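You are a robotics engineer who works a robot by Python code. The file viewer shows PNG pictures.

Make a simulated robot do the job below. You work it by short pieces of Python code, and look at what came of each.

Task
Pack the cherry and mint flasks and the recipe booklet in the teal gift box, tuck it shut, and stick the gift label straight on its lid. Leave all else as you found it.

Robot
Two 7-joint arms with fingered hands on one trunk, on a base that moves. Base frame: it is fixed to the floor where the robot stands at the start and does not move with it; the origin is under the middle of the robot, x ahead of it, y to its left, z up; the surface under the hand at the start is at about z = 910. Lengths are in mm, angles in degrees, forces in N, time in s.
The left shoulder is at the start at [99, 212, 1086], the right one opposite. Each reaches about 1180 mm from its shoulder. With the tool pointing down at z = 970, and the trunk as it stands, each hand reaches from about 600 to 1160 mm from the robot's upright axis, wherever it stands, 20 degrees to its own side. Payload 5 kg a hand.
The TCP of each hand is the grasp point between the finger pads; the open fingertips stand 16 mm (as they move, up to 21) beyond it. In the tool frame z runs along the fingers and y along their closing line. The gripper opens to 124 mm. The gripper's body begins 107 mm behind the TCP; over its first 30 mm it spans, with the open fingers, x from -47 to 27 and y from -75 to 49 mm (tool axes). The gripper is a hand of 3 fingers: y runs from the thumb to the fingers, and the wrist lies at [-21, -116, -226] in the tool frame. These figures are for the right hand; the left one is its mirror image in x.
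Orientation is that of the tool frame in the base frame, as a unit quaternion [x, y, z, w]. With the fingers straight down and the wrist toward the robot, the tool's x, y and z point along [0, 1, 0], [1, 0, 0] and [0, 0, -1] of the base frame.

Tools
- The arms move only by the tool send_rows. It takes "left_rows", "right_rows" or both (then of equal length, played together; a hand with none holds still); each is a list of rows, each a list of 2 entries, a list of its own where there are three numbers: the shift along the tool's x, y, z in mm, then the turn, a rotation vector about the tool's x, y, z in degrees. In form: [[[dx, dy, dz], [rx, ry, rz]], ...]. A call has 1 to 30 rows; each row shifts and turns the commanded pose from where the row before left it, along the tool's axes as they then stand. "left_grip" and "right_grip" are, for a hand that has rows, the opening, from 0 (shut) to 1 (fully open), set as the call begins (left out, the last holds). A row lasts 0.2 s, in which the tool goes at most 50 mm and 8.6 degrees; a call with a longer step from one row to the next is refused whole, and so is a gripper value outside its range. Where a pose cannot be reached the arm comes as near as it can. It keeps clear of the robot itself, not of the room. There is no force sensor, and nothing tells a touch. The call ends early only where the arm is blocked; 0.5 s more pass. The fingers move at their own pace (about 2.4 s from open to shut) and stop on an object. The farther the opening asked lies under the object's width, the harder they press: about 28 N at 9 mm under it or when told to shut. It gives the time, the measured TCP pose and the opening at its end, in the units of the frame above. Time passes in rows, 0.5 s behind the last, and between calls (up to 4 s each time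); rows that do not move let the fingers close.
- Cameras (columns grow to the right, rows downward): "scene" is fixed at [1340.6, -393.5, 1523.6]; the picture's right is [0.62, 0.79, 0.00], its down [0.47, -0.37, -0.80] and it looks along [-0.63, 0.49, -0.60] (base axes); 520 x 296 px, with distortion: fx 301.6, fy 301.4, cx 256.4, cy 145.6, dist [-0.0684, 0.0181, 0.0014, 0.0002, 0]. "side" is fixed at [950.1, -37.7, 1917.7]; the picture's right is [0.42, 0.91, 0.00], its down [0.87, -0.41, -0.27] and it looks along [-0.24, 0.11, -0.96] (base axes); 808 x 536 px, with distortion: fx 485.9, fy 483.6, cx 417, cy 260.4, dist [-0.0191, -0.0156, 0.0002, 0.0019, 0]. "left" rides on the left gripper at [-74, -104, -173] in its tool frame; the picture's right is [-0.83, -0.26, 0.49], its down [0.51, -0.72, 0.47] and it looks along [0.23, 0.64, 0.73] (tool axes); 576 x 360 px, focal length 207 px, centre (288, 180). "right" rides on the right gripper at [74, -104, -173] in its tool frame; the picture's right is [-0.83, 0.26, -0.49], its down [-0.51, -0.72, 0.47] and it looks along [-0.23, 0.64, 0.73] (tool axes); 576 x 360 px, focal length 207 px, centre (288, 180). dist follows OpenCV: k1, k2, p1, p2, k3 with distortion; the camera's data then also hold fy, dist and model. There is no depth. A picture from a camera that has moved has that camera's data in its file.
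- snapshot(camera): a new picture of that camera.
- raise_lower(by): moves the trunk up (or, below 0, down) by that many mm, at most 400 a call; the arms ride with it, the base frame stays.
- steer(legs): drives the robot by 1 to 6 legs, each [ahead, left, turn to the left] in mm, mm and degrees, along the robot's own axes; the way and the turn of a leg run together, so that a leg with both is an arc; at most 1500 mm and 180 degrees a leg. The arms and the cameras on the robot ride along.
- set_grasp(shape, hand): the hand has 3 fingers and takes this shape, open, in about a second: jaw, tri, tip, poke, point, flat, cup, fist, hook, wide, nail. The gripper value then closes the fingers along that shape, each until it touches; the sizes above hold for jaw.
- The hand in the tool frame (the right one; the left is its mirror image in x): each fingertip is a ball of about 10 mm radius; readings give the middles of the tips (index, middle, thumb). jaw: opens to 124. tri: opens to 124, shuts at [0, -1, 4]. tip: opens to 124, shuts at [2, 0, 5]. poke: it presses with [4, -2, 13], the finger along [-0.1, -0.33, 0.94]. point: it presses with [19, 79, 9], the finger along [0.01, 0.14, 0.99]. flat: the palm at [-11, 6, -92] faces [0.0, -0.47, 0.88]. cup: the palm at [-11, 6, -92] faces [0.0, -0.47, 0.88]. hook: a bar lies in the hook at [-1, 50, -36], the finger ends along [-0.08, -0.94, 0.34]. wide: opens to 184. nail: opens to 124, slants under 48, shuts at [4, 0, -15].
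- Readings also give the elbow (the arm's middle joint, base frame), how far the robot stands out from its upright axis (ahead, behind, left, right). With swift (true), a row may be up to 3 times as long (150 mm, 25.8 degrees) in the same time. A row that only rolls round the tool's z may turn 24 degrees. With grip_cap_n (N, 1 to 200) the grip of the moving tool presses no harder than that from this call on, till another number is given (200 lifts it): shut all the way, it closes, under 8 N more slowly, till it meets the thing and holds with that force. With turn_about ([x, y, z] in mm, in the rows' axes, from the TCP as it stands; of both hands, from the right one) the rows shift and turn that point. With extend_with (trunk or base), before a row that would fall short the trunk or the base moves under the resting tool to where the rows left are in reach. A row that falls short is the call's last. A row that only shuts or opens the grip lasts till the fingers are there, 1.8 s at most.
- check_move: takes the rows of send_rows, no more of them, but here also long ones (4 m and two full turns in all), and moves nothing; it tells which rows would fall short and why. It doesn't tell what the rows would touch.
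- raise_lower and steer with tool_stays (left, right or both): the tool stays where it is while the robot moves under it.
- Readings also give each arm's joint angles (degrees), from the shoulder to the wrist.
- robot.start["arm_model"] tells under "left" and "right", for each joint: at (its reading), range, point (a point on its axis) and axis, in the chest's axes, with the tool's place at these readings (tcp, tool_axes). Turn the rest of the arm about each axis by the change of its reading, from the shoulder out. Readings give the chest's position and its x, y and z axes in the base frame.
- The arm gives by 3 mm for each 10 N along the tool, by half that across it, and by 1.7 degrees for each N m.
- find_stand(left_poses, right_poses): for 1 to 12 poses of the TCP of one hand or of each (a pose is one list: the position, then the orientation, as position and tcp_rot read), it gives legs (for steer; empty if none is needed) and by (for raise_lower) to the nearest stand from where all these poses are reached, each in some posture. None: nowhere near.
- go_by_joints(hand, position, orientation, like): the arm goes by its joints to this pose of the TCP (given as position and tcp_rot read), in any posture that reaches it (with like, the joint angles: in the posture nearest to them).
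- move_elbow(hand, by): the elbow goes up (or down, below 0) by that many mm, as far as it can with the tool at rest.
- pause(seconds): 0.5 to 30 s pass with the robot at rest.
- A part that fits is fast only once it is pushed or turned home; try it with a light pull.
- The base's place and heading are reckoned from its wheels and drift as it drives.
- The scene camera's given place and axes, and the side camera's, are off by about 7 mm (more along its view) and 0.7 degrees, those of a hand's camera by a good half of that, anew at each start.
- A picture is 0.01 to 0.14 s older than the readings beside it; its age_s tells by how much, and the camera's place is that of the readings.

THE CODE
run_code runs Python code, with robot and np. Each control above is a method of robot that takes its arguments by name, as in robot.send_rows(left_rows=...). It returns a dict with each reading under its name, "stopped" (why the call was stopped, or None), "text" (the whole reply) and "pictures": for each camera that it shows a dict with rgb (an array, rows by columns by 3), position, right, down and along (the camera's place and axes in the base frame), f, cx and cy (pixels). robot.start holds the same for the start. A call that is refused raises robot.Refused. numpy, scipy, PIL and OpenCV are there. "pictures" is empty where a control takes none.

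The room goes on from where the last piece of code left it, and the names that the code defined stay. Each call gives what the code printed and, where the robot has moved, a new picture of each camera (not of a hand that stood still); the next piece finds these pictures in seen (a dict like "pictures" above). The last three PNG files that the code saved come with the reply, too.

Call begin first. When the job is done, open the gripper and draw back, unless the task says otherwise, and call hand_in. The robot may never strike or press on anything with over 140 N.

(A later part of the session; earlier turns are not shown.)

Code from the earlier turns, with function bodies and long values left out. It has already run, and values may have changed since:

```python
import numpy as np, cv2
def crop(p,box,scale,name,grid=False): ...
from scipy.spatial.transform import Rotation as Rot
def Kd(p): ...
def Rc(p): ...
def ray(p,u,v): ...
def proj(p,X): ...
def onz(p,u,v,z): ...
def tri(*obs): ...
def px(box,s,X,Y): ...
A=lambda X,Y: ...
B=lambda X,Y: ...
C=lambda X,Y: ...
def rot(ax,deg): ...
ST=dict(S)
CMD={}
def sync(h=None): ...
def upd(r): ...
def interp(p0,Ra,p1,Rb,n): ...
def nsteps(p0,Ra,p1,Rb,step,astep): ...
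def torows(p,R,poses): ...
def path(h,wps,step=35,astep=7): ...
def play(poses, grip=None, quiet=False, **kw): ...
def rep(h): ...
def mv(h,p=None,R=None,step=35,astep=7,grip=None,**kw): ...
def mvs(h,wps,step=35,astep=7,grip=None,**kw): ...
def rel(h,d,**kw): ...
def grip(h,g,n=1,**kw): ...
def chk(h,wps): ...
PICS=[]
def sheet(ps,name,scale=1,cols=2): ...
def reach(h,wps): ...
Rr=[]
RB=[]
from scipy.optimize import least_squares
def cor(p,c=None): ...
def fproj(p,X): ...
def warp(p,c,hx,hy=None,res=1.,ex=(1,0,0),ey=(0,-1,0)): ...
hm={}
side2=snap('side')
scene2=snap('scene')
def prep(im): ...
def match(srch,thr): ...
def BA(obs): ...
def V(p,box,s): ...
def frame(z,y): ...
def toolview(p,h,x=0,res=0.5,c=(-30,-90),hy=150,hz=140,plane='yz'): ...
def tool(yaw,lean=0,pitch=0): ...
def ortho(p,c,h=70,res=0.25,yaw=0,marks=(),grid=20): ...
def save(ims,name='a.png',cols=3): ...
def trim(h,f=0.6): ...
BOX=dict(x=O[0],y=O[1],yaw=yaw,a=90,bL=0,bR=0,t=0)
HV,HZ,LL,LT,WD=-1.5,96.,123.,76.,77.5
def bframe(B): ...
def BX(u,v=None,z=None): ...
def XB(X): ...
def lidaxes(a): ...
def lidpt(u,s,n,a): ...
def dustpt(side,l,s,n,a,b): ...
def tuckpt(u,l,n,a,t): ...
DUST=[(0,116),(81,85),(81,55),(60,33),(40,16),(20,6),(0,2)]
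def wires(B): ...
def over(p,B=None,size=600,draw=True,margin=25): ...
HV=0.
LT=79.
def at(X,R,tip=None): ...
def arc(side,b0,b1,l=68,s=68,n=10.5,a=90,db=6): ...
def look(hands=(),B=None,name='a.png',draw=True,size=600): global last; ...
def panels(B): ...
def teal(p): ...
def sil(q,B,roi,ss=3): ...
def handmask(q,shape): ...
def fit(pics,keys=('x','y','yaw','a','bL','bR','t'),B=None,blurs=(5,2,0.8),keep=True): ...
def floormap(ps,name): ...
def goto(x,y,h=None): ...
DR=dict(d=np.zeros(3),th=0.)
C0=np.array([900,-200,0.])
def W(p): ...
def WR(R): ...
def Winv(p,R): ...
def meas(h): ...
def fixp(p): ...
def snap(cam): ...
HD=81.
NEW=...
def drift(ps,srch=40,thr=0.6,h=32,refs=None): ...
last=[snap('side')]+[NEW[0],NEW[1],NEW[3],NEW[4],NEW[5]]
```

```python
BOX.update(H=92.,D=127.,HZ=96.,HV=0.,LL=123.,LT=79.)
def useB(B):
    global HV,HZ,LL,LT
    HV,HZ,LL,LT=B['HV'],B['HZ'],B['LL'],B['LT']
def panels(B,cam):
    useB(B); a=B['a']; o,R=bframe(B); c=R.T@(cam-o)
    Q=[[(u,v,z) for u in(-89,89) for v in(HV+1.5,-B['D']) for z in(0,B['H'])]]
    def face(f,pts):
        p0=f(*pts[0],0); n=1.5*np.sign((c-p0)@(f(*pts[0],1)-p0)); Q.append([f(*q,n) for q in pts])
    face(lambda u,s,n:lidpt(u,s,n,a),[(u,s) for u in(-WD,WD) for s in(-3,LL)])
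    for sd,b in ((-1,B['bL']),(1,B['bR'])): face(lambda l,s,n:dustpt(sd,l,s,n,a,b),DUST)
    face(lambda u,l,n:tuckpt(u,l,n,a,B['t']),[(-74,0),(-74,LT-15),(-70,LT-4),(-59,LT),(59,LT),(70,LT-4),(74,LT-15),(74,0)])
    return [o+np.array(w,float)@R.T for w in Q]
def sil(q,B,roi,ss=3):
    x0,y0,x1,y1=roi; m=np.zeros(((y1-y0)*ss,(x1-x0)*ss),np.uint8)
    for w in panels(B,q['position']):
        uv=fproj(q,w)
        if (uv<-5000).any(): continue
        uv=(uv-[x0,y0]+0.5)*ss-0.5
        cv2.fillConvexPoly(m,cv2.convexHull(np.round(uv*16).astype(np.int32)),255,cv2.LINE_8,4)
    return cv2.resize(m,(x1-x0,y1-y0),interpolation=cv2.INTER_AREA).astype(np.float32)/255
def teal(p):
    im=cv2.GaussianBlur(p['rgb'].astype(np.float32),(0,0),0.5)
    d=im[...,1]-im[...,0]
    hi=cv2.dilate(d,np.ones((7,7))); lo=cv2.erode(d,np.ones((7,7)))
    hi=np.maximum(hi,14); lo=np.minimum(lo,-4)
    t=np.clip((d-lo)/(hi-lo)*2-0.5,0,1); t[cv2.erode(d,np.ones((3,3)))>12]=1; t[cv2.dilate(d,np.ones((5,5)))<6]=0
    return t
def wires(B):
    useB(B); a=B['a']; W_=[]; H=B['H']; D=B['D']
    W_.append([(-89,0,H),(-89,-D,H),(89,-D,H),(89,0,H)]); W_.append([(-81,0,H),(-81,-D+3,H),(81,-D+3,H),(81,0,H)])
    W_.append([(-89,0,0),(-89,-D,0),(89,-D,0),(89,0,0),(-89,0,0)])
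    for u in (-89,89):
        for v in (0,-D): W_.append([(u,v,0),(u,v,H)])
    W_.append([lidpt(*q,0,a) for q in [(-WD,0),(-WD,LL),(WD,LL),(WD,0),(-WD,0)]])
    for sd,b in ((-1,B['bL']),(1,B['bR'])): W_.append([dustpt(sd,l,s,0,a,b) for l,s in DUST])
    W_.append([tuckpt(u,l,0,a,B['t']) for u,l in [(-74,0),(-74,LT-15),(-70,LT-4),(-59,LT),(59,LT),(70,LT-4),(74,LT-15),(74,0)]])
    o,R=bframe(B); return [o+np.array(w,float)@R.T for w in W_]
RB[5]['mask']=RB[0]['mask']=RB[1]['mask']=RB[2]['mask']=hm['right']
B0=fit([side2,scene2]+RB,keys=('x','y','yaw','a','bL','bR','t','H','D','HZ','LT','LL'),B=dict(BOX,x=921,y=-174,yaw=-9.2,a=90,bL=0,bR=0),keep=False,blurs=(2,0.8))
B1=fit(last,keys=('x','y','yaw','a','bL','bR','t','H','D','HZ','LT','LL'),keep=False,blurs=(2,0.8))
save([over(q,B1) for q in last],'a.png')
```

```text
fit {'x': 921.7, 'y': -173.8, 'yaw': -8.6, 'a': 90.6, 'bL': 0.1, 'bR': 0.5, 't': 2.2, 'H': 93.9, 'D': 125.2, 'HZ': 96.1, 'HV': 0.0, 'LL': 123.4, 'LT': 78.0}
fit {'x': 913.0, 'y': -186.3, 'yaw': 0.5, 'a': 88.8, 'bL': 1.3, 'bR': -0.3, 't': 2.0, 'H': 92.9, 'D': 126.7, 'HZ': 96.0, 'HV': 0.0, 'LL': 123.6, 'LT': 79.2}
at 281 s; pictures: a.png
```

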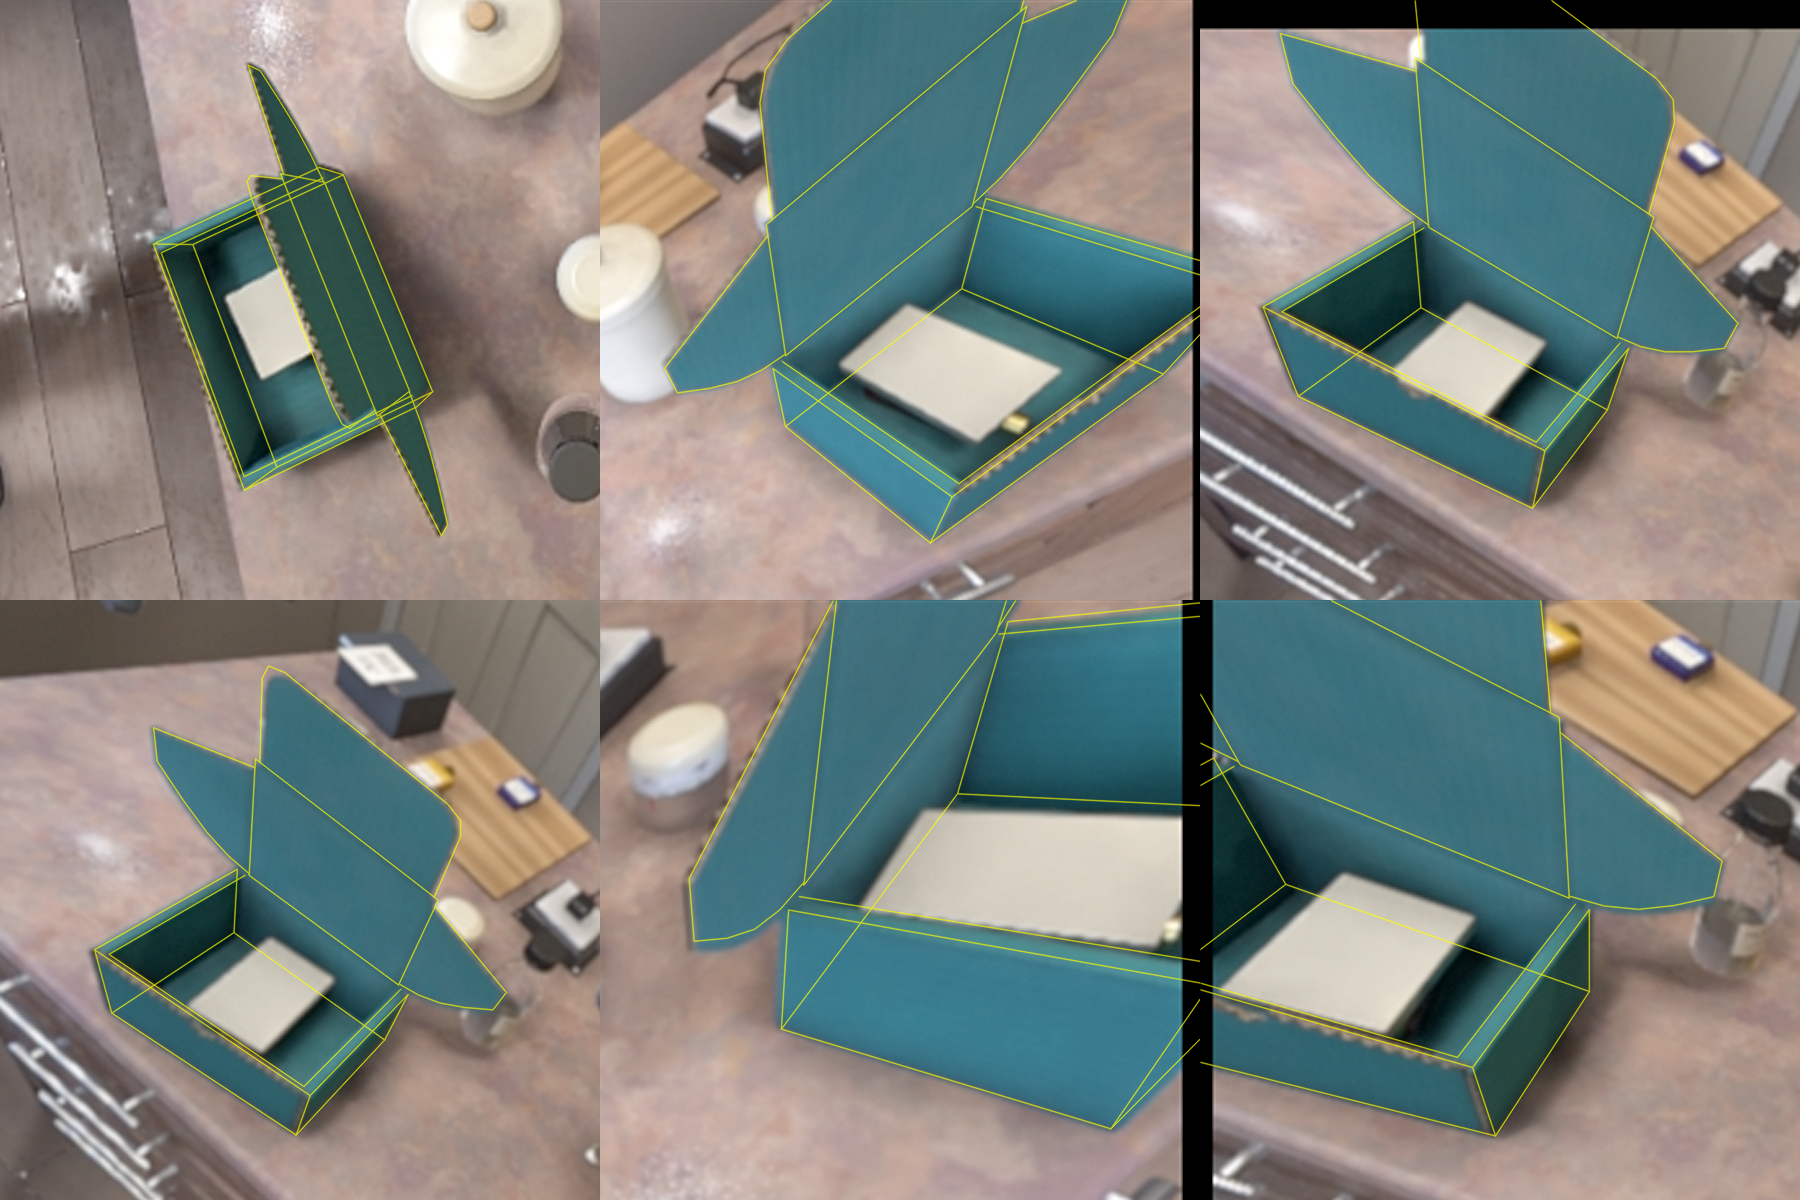

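```python
BOX.update(x=913.0,y=-186.3,yaw=0.3,a=89.3,bL=1.5,bR=0,t=0,H=93.,D=127.5,LL=123.5,LT=79.); useB(BOX)
def reach(h,wps):
    r=robot.check_move(**{h+'_rows':torows(*CMD[h],[(np.array(q,float),Q) for q,Q in wps])})
    ok='every row is in reach' in r['text']
    if not ok: print(r['text'])
    return ok
RL=tool(BOX['yaw'])
wps=[([680,-330,1150],tool(40)),(BX(-85,-100,200),RL),(BX(-85,-88,125),RL)]
if reach('left',wps+[(BX(-85,-88,80),RL)]):
    mvs('left',wps,grip=0.28); trim('left')
look(['left','right'],size=450)
```

```text
left t 284.6 pos [ 829.8 -273.3 1039.2] err [1.3 1.5 4.2] aerr [ 0.2 -0.2 -0.2] w 35.8 J [122.5, 42.0, -63.2, 96.3, 105.8, -80.7, -24.4] elb [342.5, -471.4, 1079.0]
at 285 s; pictures: scene, left, side, a.png
```

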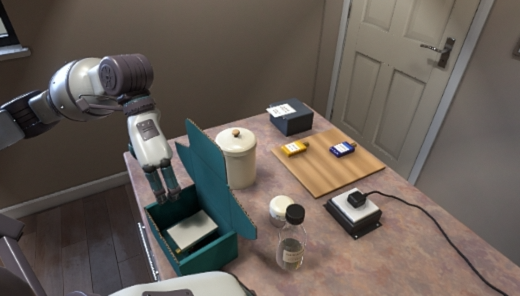

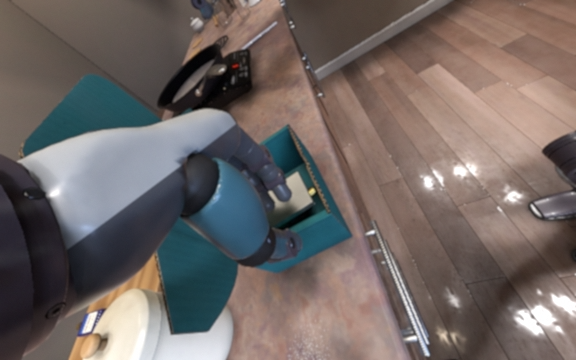

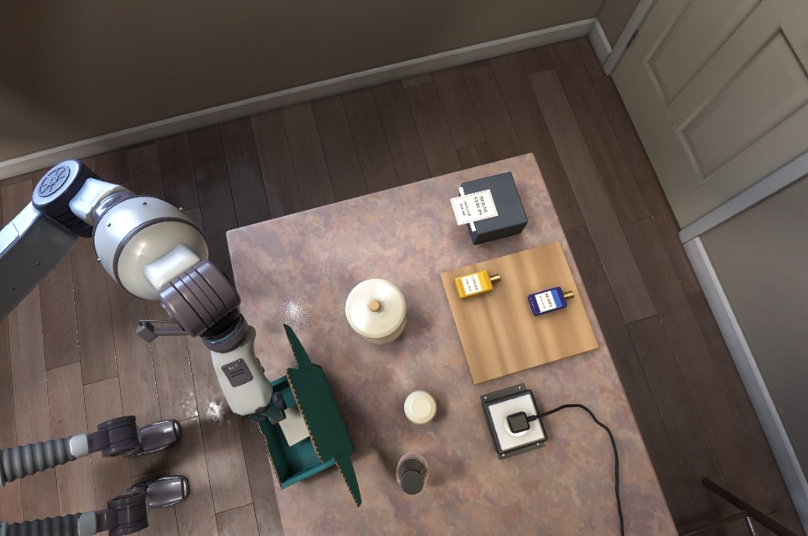

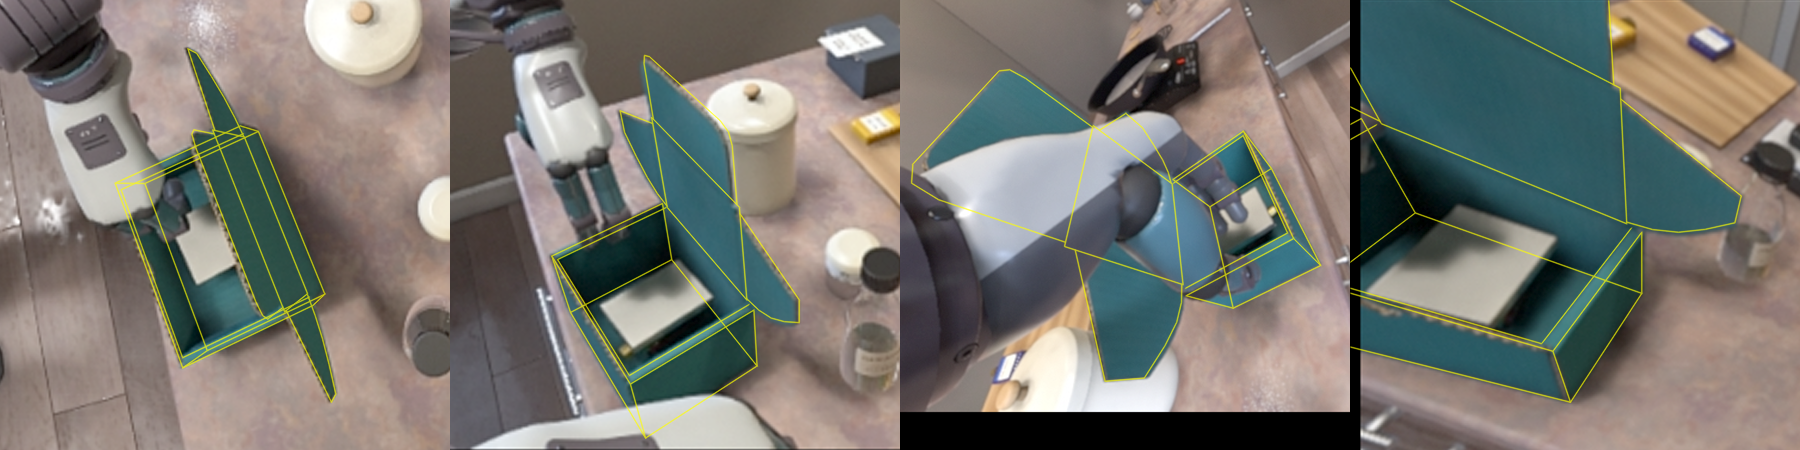

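```python
mv('left',BX(-85,-88,80),step=10)
grip('left',0.0,n=6,grip_cap_n=20); print(ST['left_fingertips'])
BOX.update(x=921.5,y=-172.,yaw=-9.0)
mv('left',BX(-85,-88,80),tool(BOX['yaw']),step=4,astep=1.2)
look(['left','right'],size=450); fit(last,keys=('x','y','yaw','a'))
```

```text
left t 286.1 pos [ 830.  -273.8  990.6] err [1.5 1.  0.6] aerr [ 0.2 -0.2 -0.2] w 35.8 J [118.4, 43.1, -63.6, 98.5, 103.3, -78.0, -25.3] elb [337.0, -472.1, 1055.2]
left t 288.6 pos [ 829.9 -273.8  990.4] err [1.4 1.  0.4] aerr [ 0.2 -0.2 -0.4] w 3.8 J [118.3, 43.2, -63.6, 98.5, 103.3, -77.9, -25.4] elb [337.0, -472.1, 1055.2]
[[-7.0, 9.3, 3.7], [15.1, 8.8, 5.2], [0.1, -15.2, 2.8]]
left t 290.6 pos [ 826.4 -245.4  989.8] err [ 2.7  0.2 -0.2] aerr [ 0.2 -0.4 -0.3] w 3.5 J [119.2, 40.1, -63.5, 90.3, 108.2, -82.7, -38.6] elb [355.7, -457.1, 1055.5]
fit {'x': 916.8, 'y': -168.7, 'yaw': -6.1, 'a': 89.4, 'bL': 1.5, 'bR': 0, 't': 0, 'H': 93.0, 'D': 127.5, 'HZ': 96.0, 'HV': 0.0, 'LL': 123.5, 'LT': 79.0}
at 291 s; pictures: scene, left, side, a.png
```

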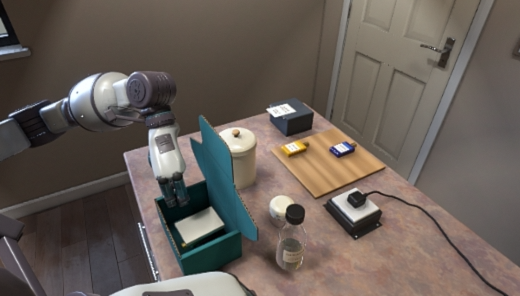

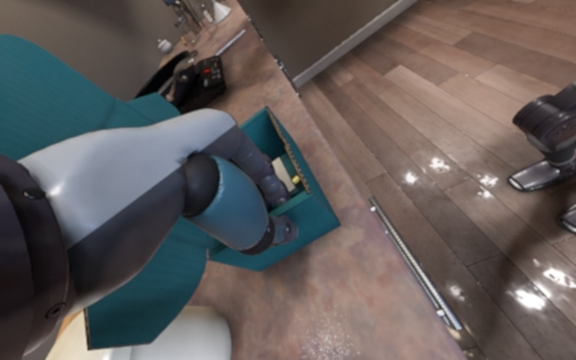

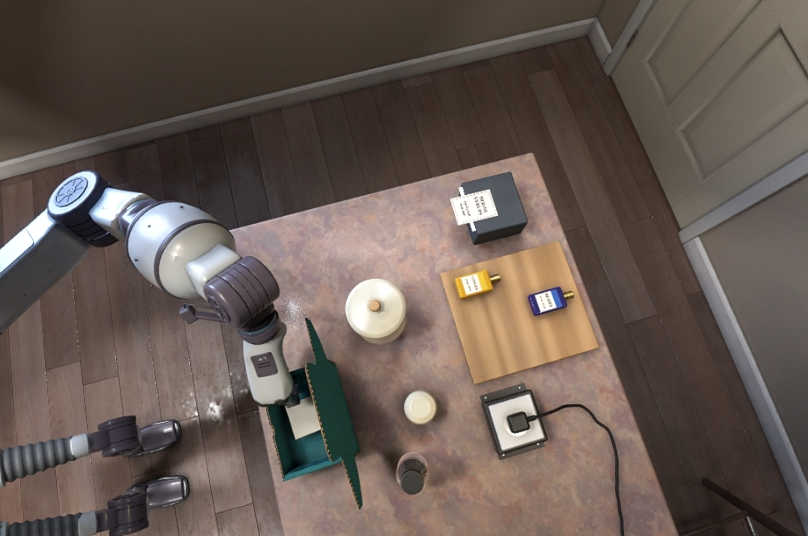

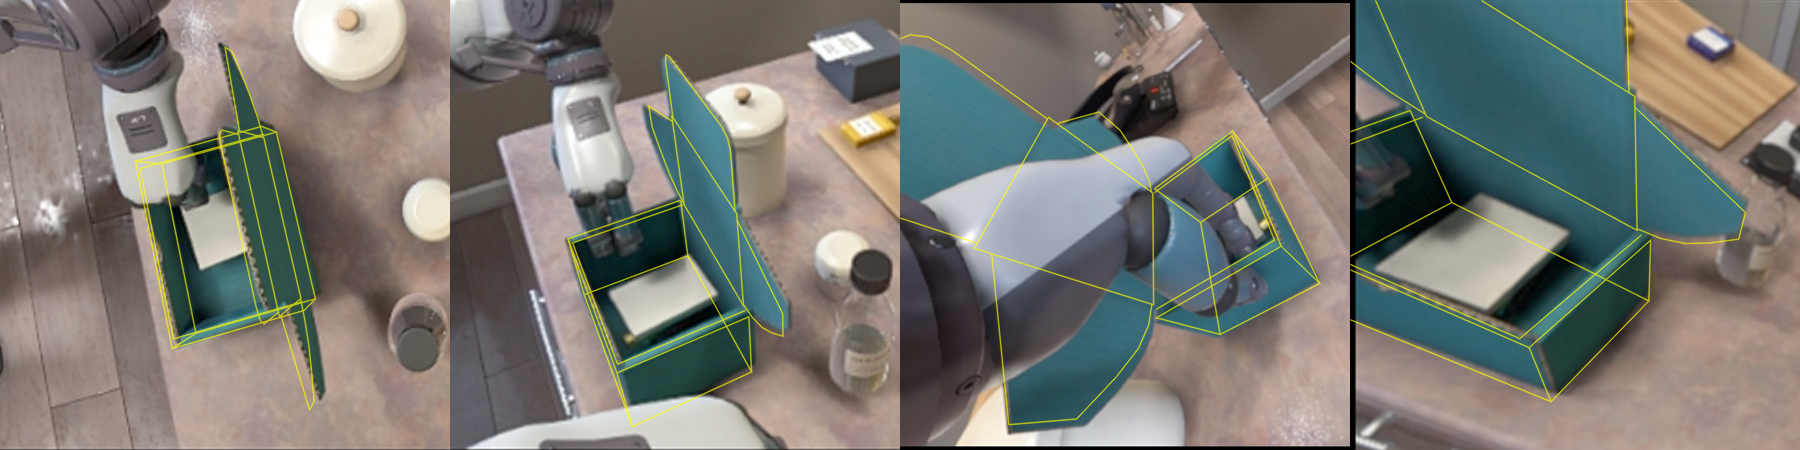

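```python
rel('left',[0,0,-3],step=2)
upd(robot.set_grasp(shape='poke',hand='right')); print(ST['right_fingertips'])
TIP=np.array([4,3,4.5])
Rq=tool(BOX['yaw']+150,0,-15)
X0=BX(dustpt(1,68,68,17,90,0))
wps=[([1130,-300,1200],tool(110)),at(X0+[15,-10,100],Rq),at(X0+[0,0,55],Rq)]
if reach('right',wps+[at(X0,Rq)]+[at(X,Rq) for X in arc(1,0,130,db=30)]):
    mvs('right',wps); trim('right')
    mv('right',*at(X0,Rq),step=12)
    look(['left','right'],size=450)
    mvs('right',[at(X,Rq) for X in arc(1,0,30)])
    last=[snap(c) for c in ('side','scene','left','right')]
    fit(last,keys=('x','y','yaw','a','bR'),B=dict(BOX,bR=25)); save([over(q,size=450) for q in last],'b.png',4)
```

```text
left t 291.1 pos [ 826.5 -245.5  989.4] err [2.8 0.1 2.4] aerr [ 0.4 -0.4 -0.3] w 3.6 J [119.2, 40.1, -63.5, 90.4, 108.1, -82.6, -38.6] elb [358.2, -461.3, 1051.8]
[[3.4, 6.7, 6.4], [-12.9, -4.1, -52.1], [17.0, -1.0, -42.8]]
right t 296.5 pos [1069.8 -166.6 1131.2] err [ 0.9 -0.2 -1.4] aerr [-0.2 -0.1  0.3] w 0.1 J [129.3, 39.2, -64.8, 74.7, 108.9, -70.6, -27.1] elb [1335.4, -585.9, 1122.7]
right t 298.0 pos [1069.6 -165.6 1077.2] err [ 0.6  0.8 -0.4] aerr [-0.2 -0.1  0.3] w 0.1 J [125.0, 40.9, -65.3, 78.0, 107.8, -66.9, -28.0] elb [1342.8, -592.5, 1094.1]
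right t 299.6 pos [1061.8 -206.6 1077.7] err [1.2 1.  0.1] aerr [-0.1 -0.1  0.1] w 0.1 J [123.9, 45.1, -65.1, 86.7, 106.9, -65.2, -23.3] elb [1367.8, -620.3, 1092.1]
fit {'x': 920.3, 'y': -171.8, 'yaw': -8.5, 'a': 82.4, 'bL': 1.5, 'bR': 14.8, 't': 0, 'H': 93.0, 'D': 127.5, 'HZ': 96.0, 'HV': 0.0, 'LL': 123.5, 'LT': 79.0}
at 300 s; pictures: scene, right, side, a.png, b.png
```

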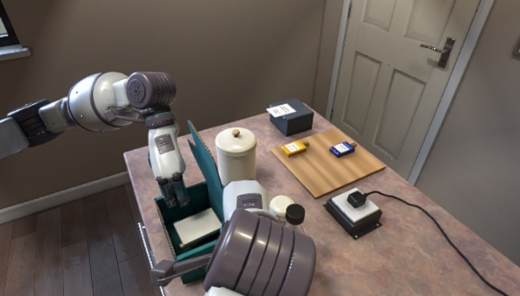

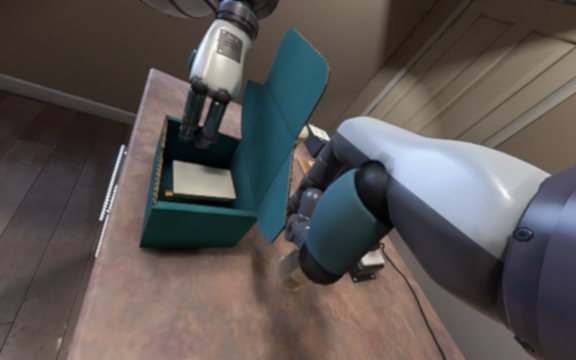

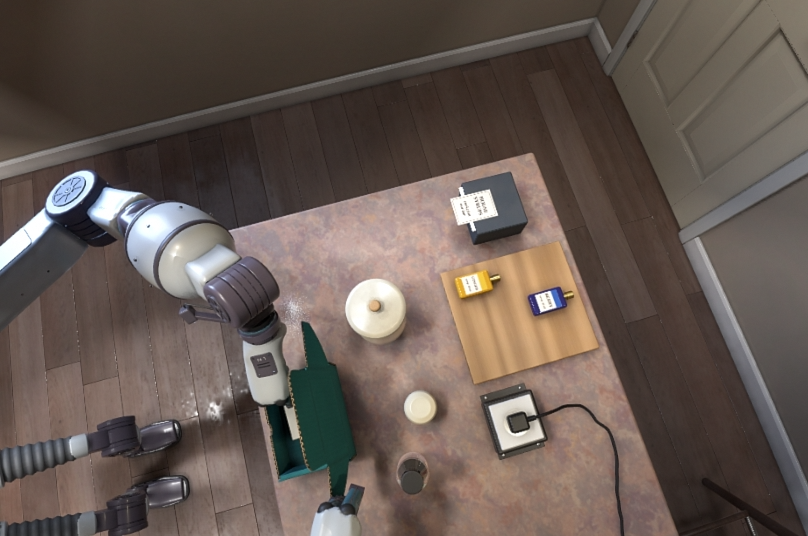

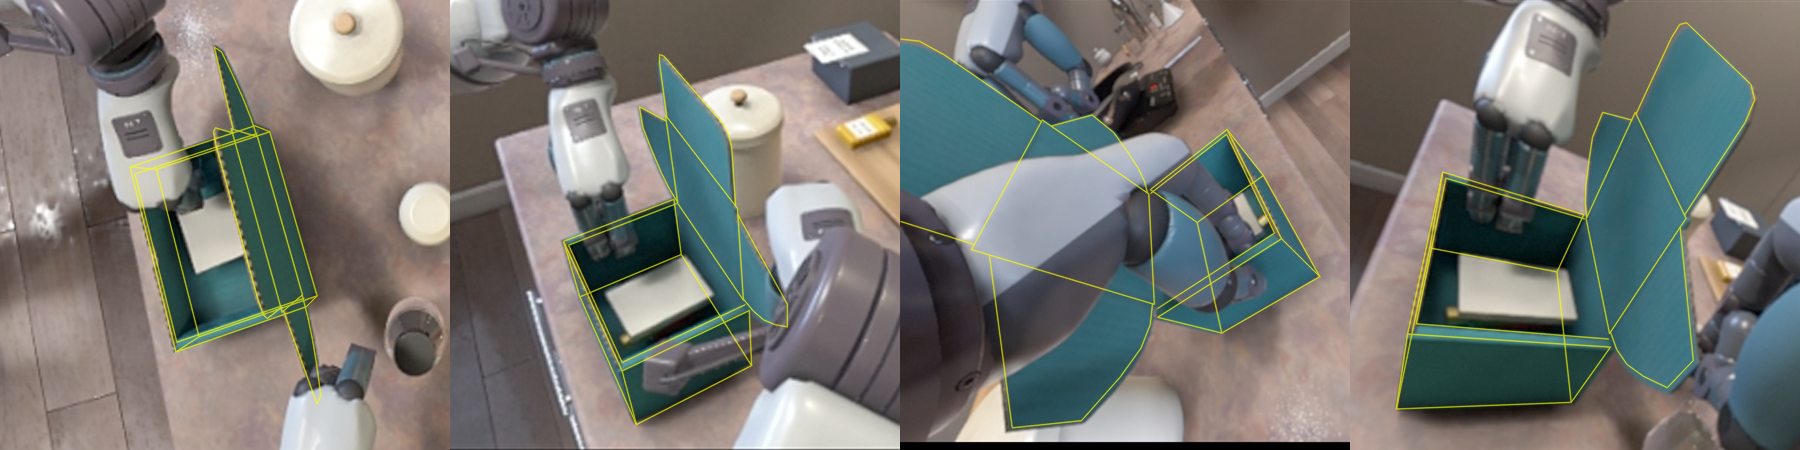

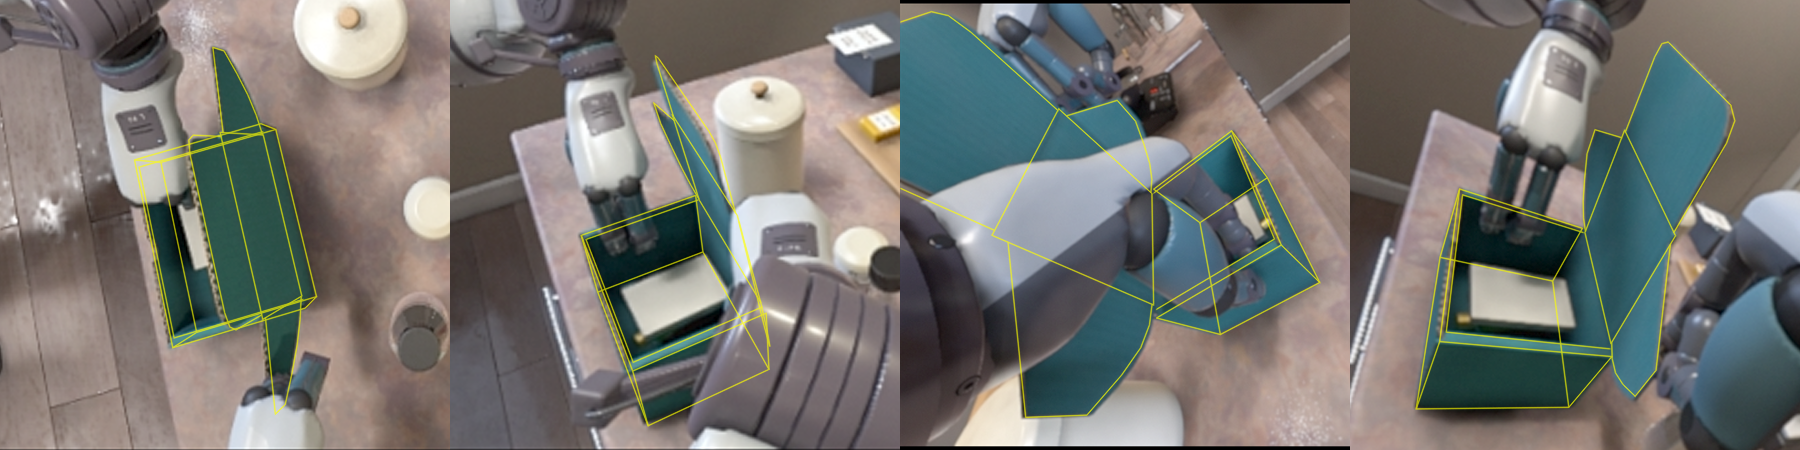

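```python
def refit(keys,cams=('side','scene','left','right'),name=None,**guess):
    global last
    last=[snap(c) for c in cams]
    B=dict(BOX,**guess)
    import io,contextlib
    with contextlib.redirect_stdout(io.StringIO()): fit(last,keys=keys,B=B)
    print('t',ST['time'],{k:BOX[k] for k in('x','y','yaw','a','bL','bR','t')})
    if name: save([over(q,size=450 if len(last)==4 else 600) for q in last],name,4)
b0=BOX['bR']
for i,b in enumerate((38,60,80)):
    mvs('right',[at(X,Rq) for X in arc(1,BOX['bR']+4,b,a=max(BOX['a'],80),s=66,n=12)],quiet=True)
    refit(('x','y','yaw','a','bR'),name='abc'[i]+'.png',bR=b-5)
    if BOX['a']<68 or BOX['yaw']<-16: break
```

```text
t 300.9 {'x': 923.8, 'y': -175.9, 'yaw': -10.8, 'a': 79.6, 'bL': 1.5, 'bR': 27.3, 't': 0}
t 302.3 {'x': 927.6, 'y': -181.3, 'yaw': -13.9, 'a': 78.5, 'bL': 1.5, 'bR': 56.5, 't': 0}
t 303.5 {'x': 919.6, 'y': -181.4, 'yaw': -14.1, 'a': 75.2, 'bL': 1.5, 'bR': 67.7, 't': 0}
at 304 s; pictures: scene, right, side, a.png, b.png, c.png
```

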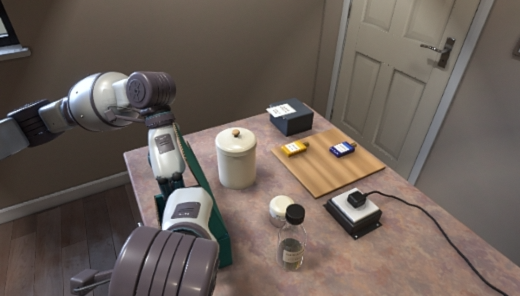

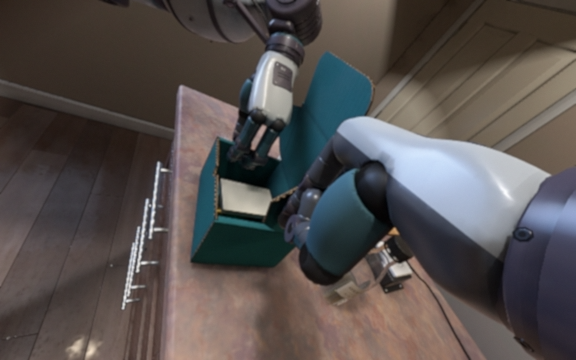

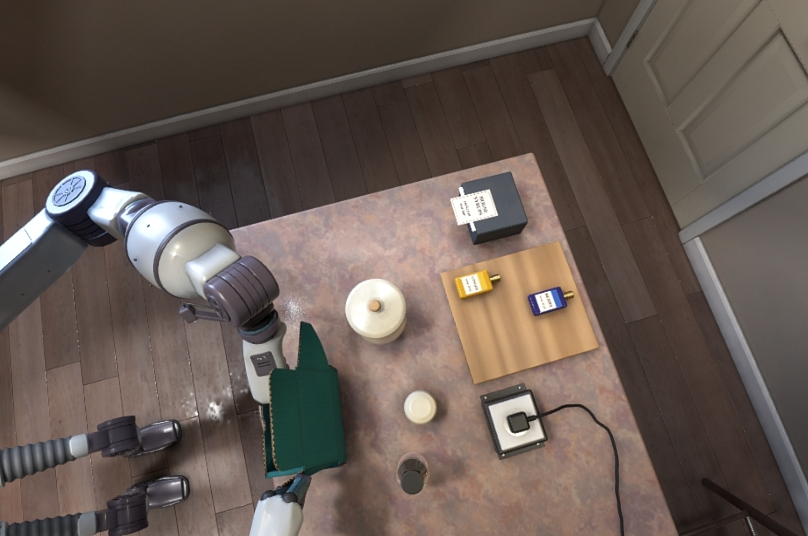

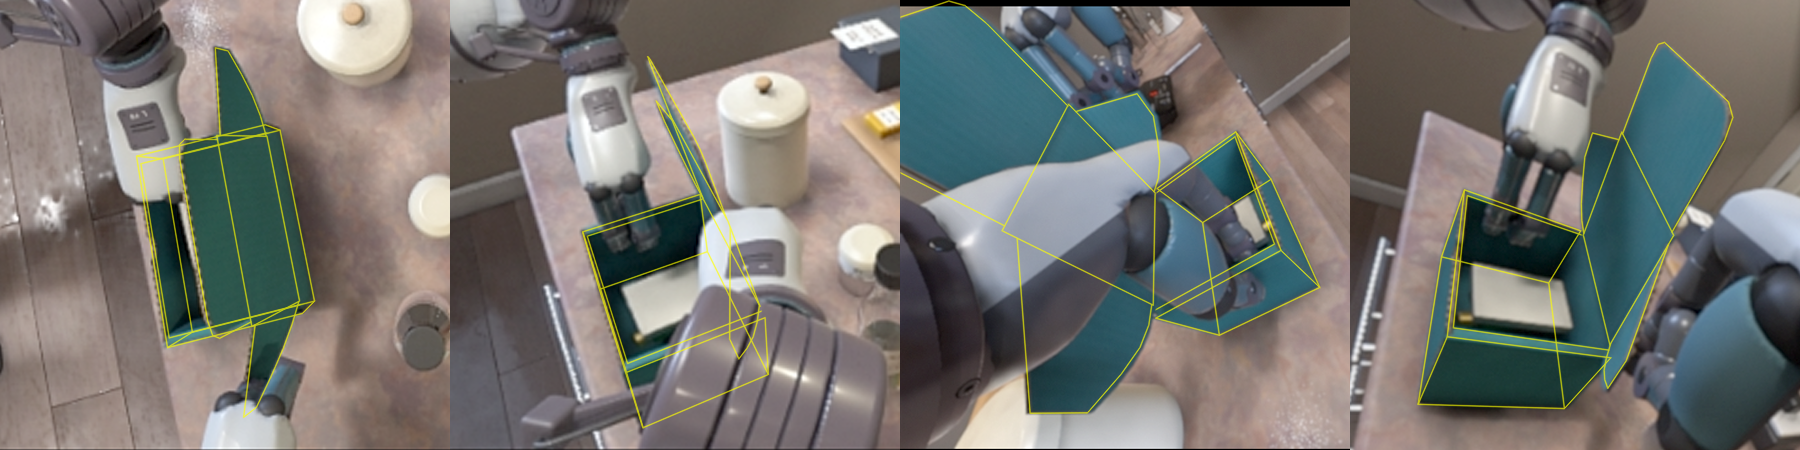

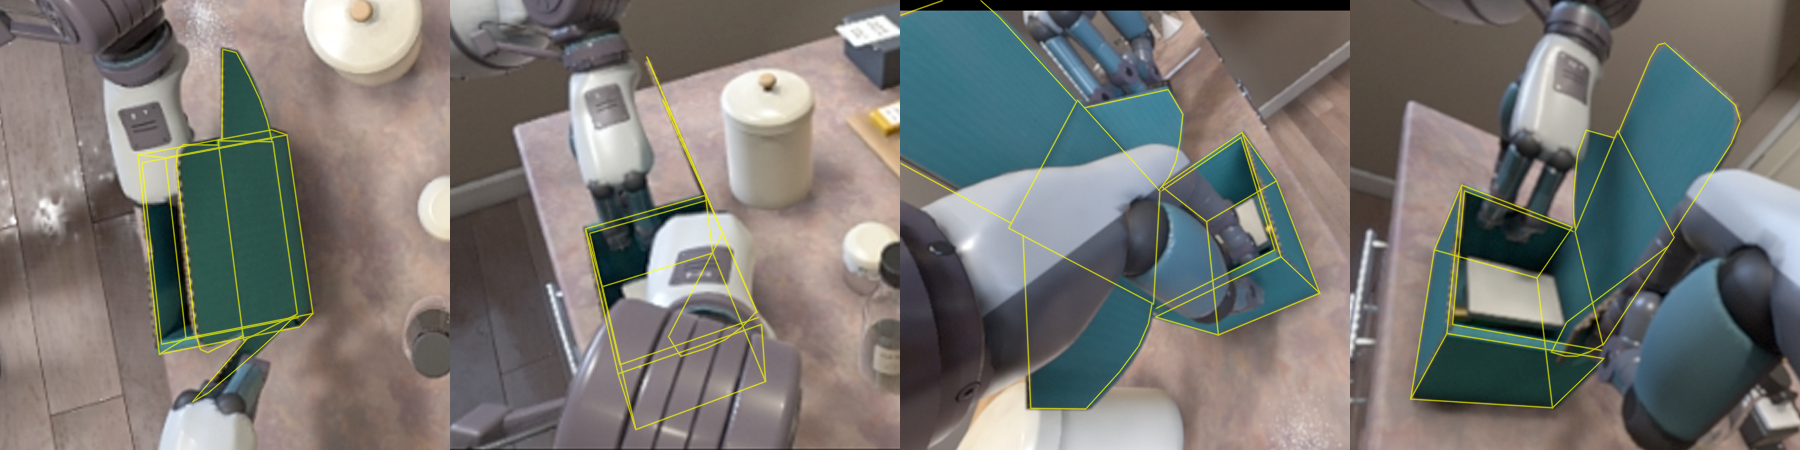

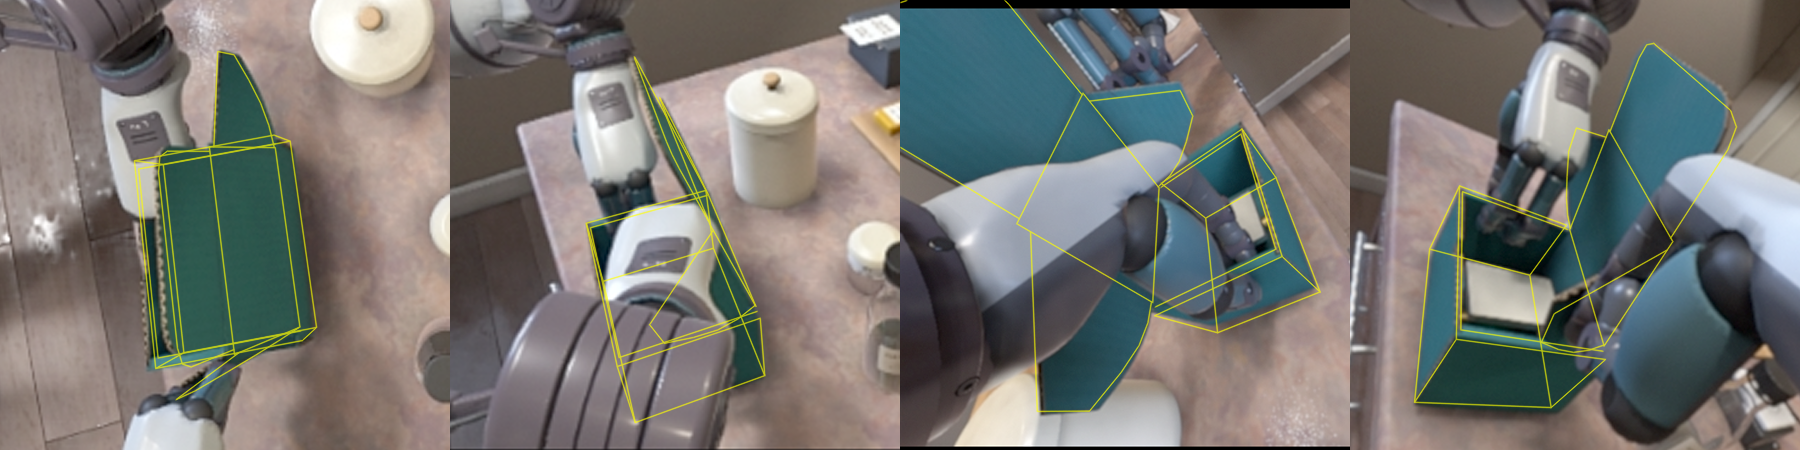

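```python
fit(last,keys=('x','y','yaw','a','bR'),blurs=(3,2,1,0.8))
save([over(q,size=800) for q in (last[0],last[3],last[2],last[1])],'a.png',2); rep('left'); rep('right'); print(ST['left_fingertips'],ST['right_fingertips'])
```

```text
fit {'x': 920.3, 'y': -181.4, 'yaw': -14.2, 'a': 74.6, 'bL': 1.5, 'bR': 66.7, 't': 0, 'H': 93.0, 'D': 127.5, 'HZ': 96.0, 'HV': 0.0, 'LL': 123.5, 'LT': 79.0}
left t 303.5 pos [ 823.3 -245.2  988.3] err [-0.4  0.4  1.3] aerr [ 0.5 -0.4 -0.3] w 3.9 J [118.8, 40.3, -63.7, 90.3, 108.0, -82.4, -39.1] elb [357.0, -462.1, 1055.5]
right t 303.5 pos [1013.2 -276.8 1065.4] err [-0.1  1.1  2.1] aerr [-0.   0.5 -0.3] w 0.1 J [122.9, 49.9, -65.5, 101.8, 103.2, -60.6, -12.1] elb [1394.1, -649.9, 1086.1]
[[-9.4, 7.3, 4.4], [16.0, 8.7, 4.8], [2.7, -17.0, 3.7]] [[4.6, 1.5, 3.8], [-12.3, -5.0, -56.2], [8.0, -4.9, -50.6]]
at 304 s; pictures: a.png
```

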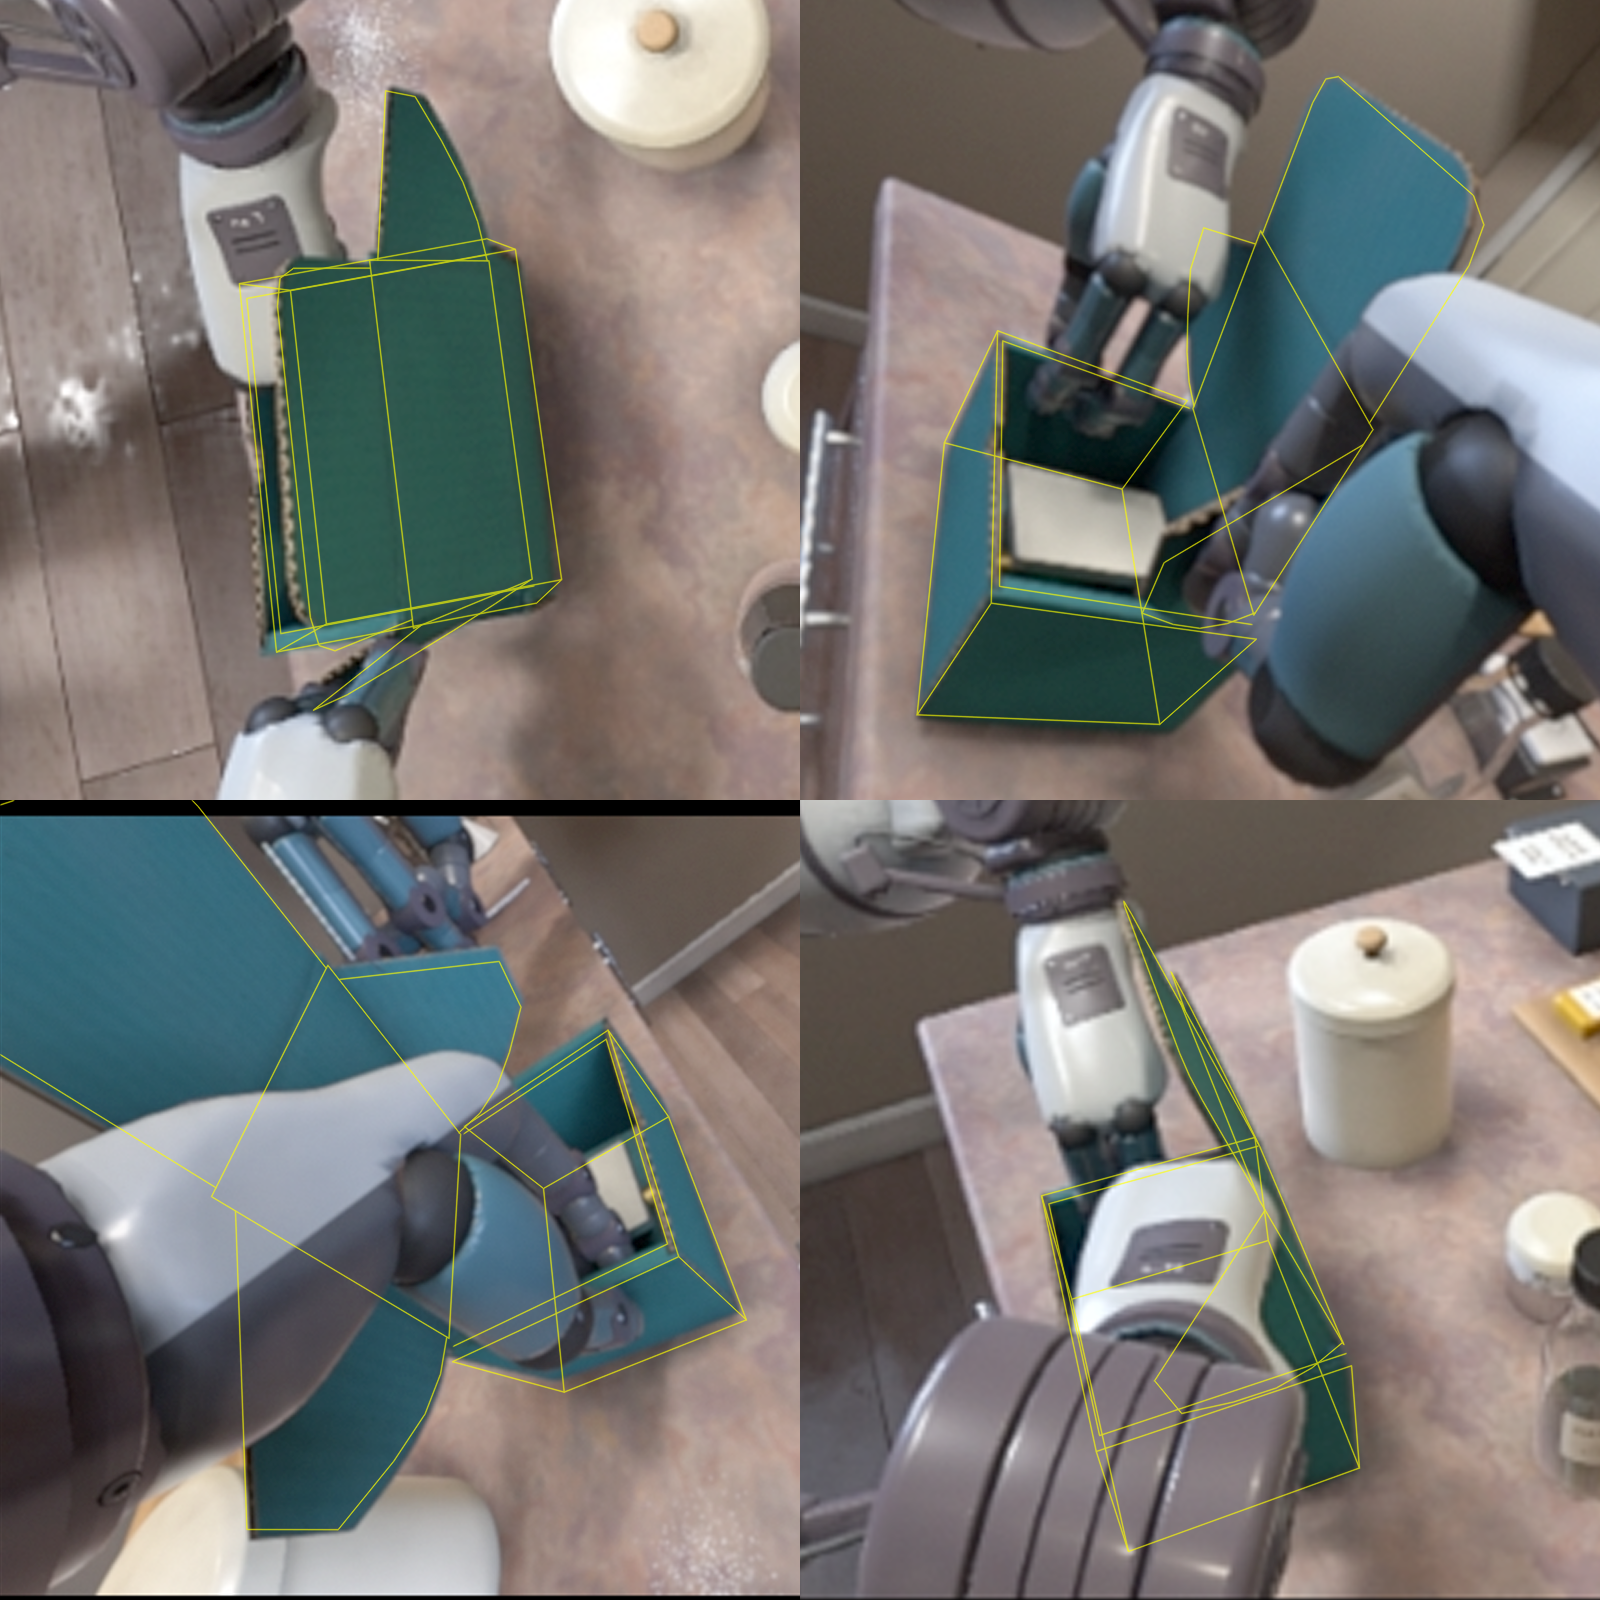

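```python
mvs('right',[at(X,Rq) for X in arc(1,78,5,a=80,s=66,n=14,db=8)],quiet=True)
refit(('x','y','yaw','a','bR'),name='a.png',bR=35,a=82)
upd(robot.pause(seconds=2))
refit(('x','y','yaw','a','bR'),name='a.png')
```

```text
t 306.1 {'x': 925.7, 'y': -180.6, 'yaw': -14.2, 'a': 87.2, 'bL': 1.5, 'bR': 43.0, 't': 0}
t 308.1 {'x': 925.4, 'y': -180.5, 'yaw': -14.1, 'a': 87.6, 'bL': 1.5, 'bR': 43.4, 't': 0}
at 308 s; pictures: scene, right, side, a.png
```

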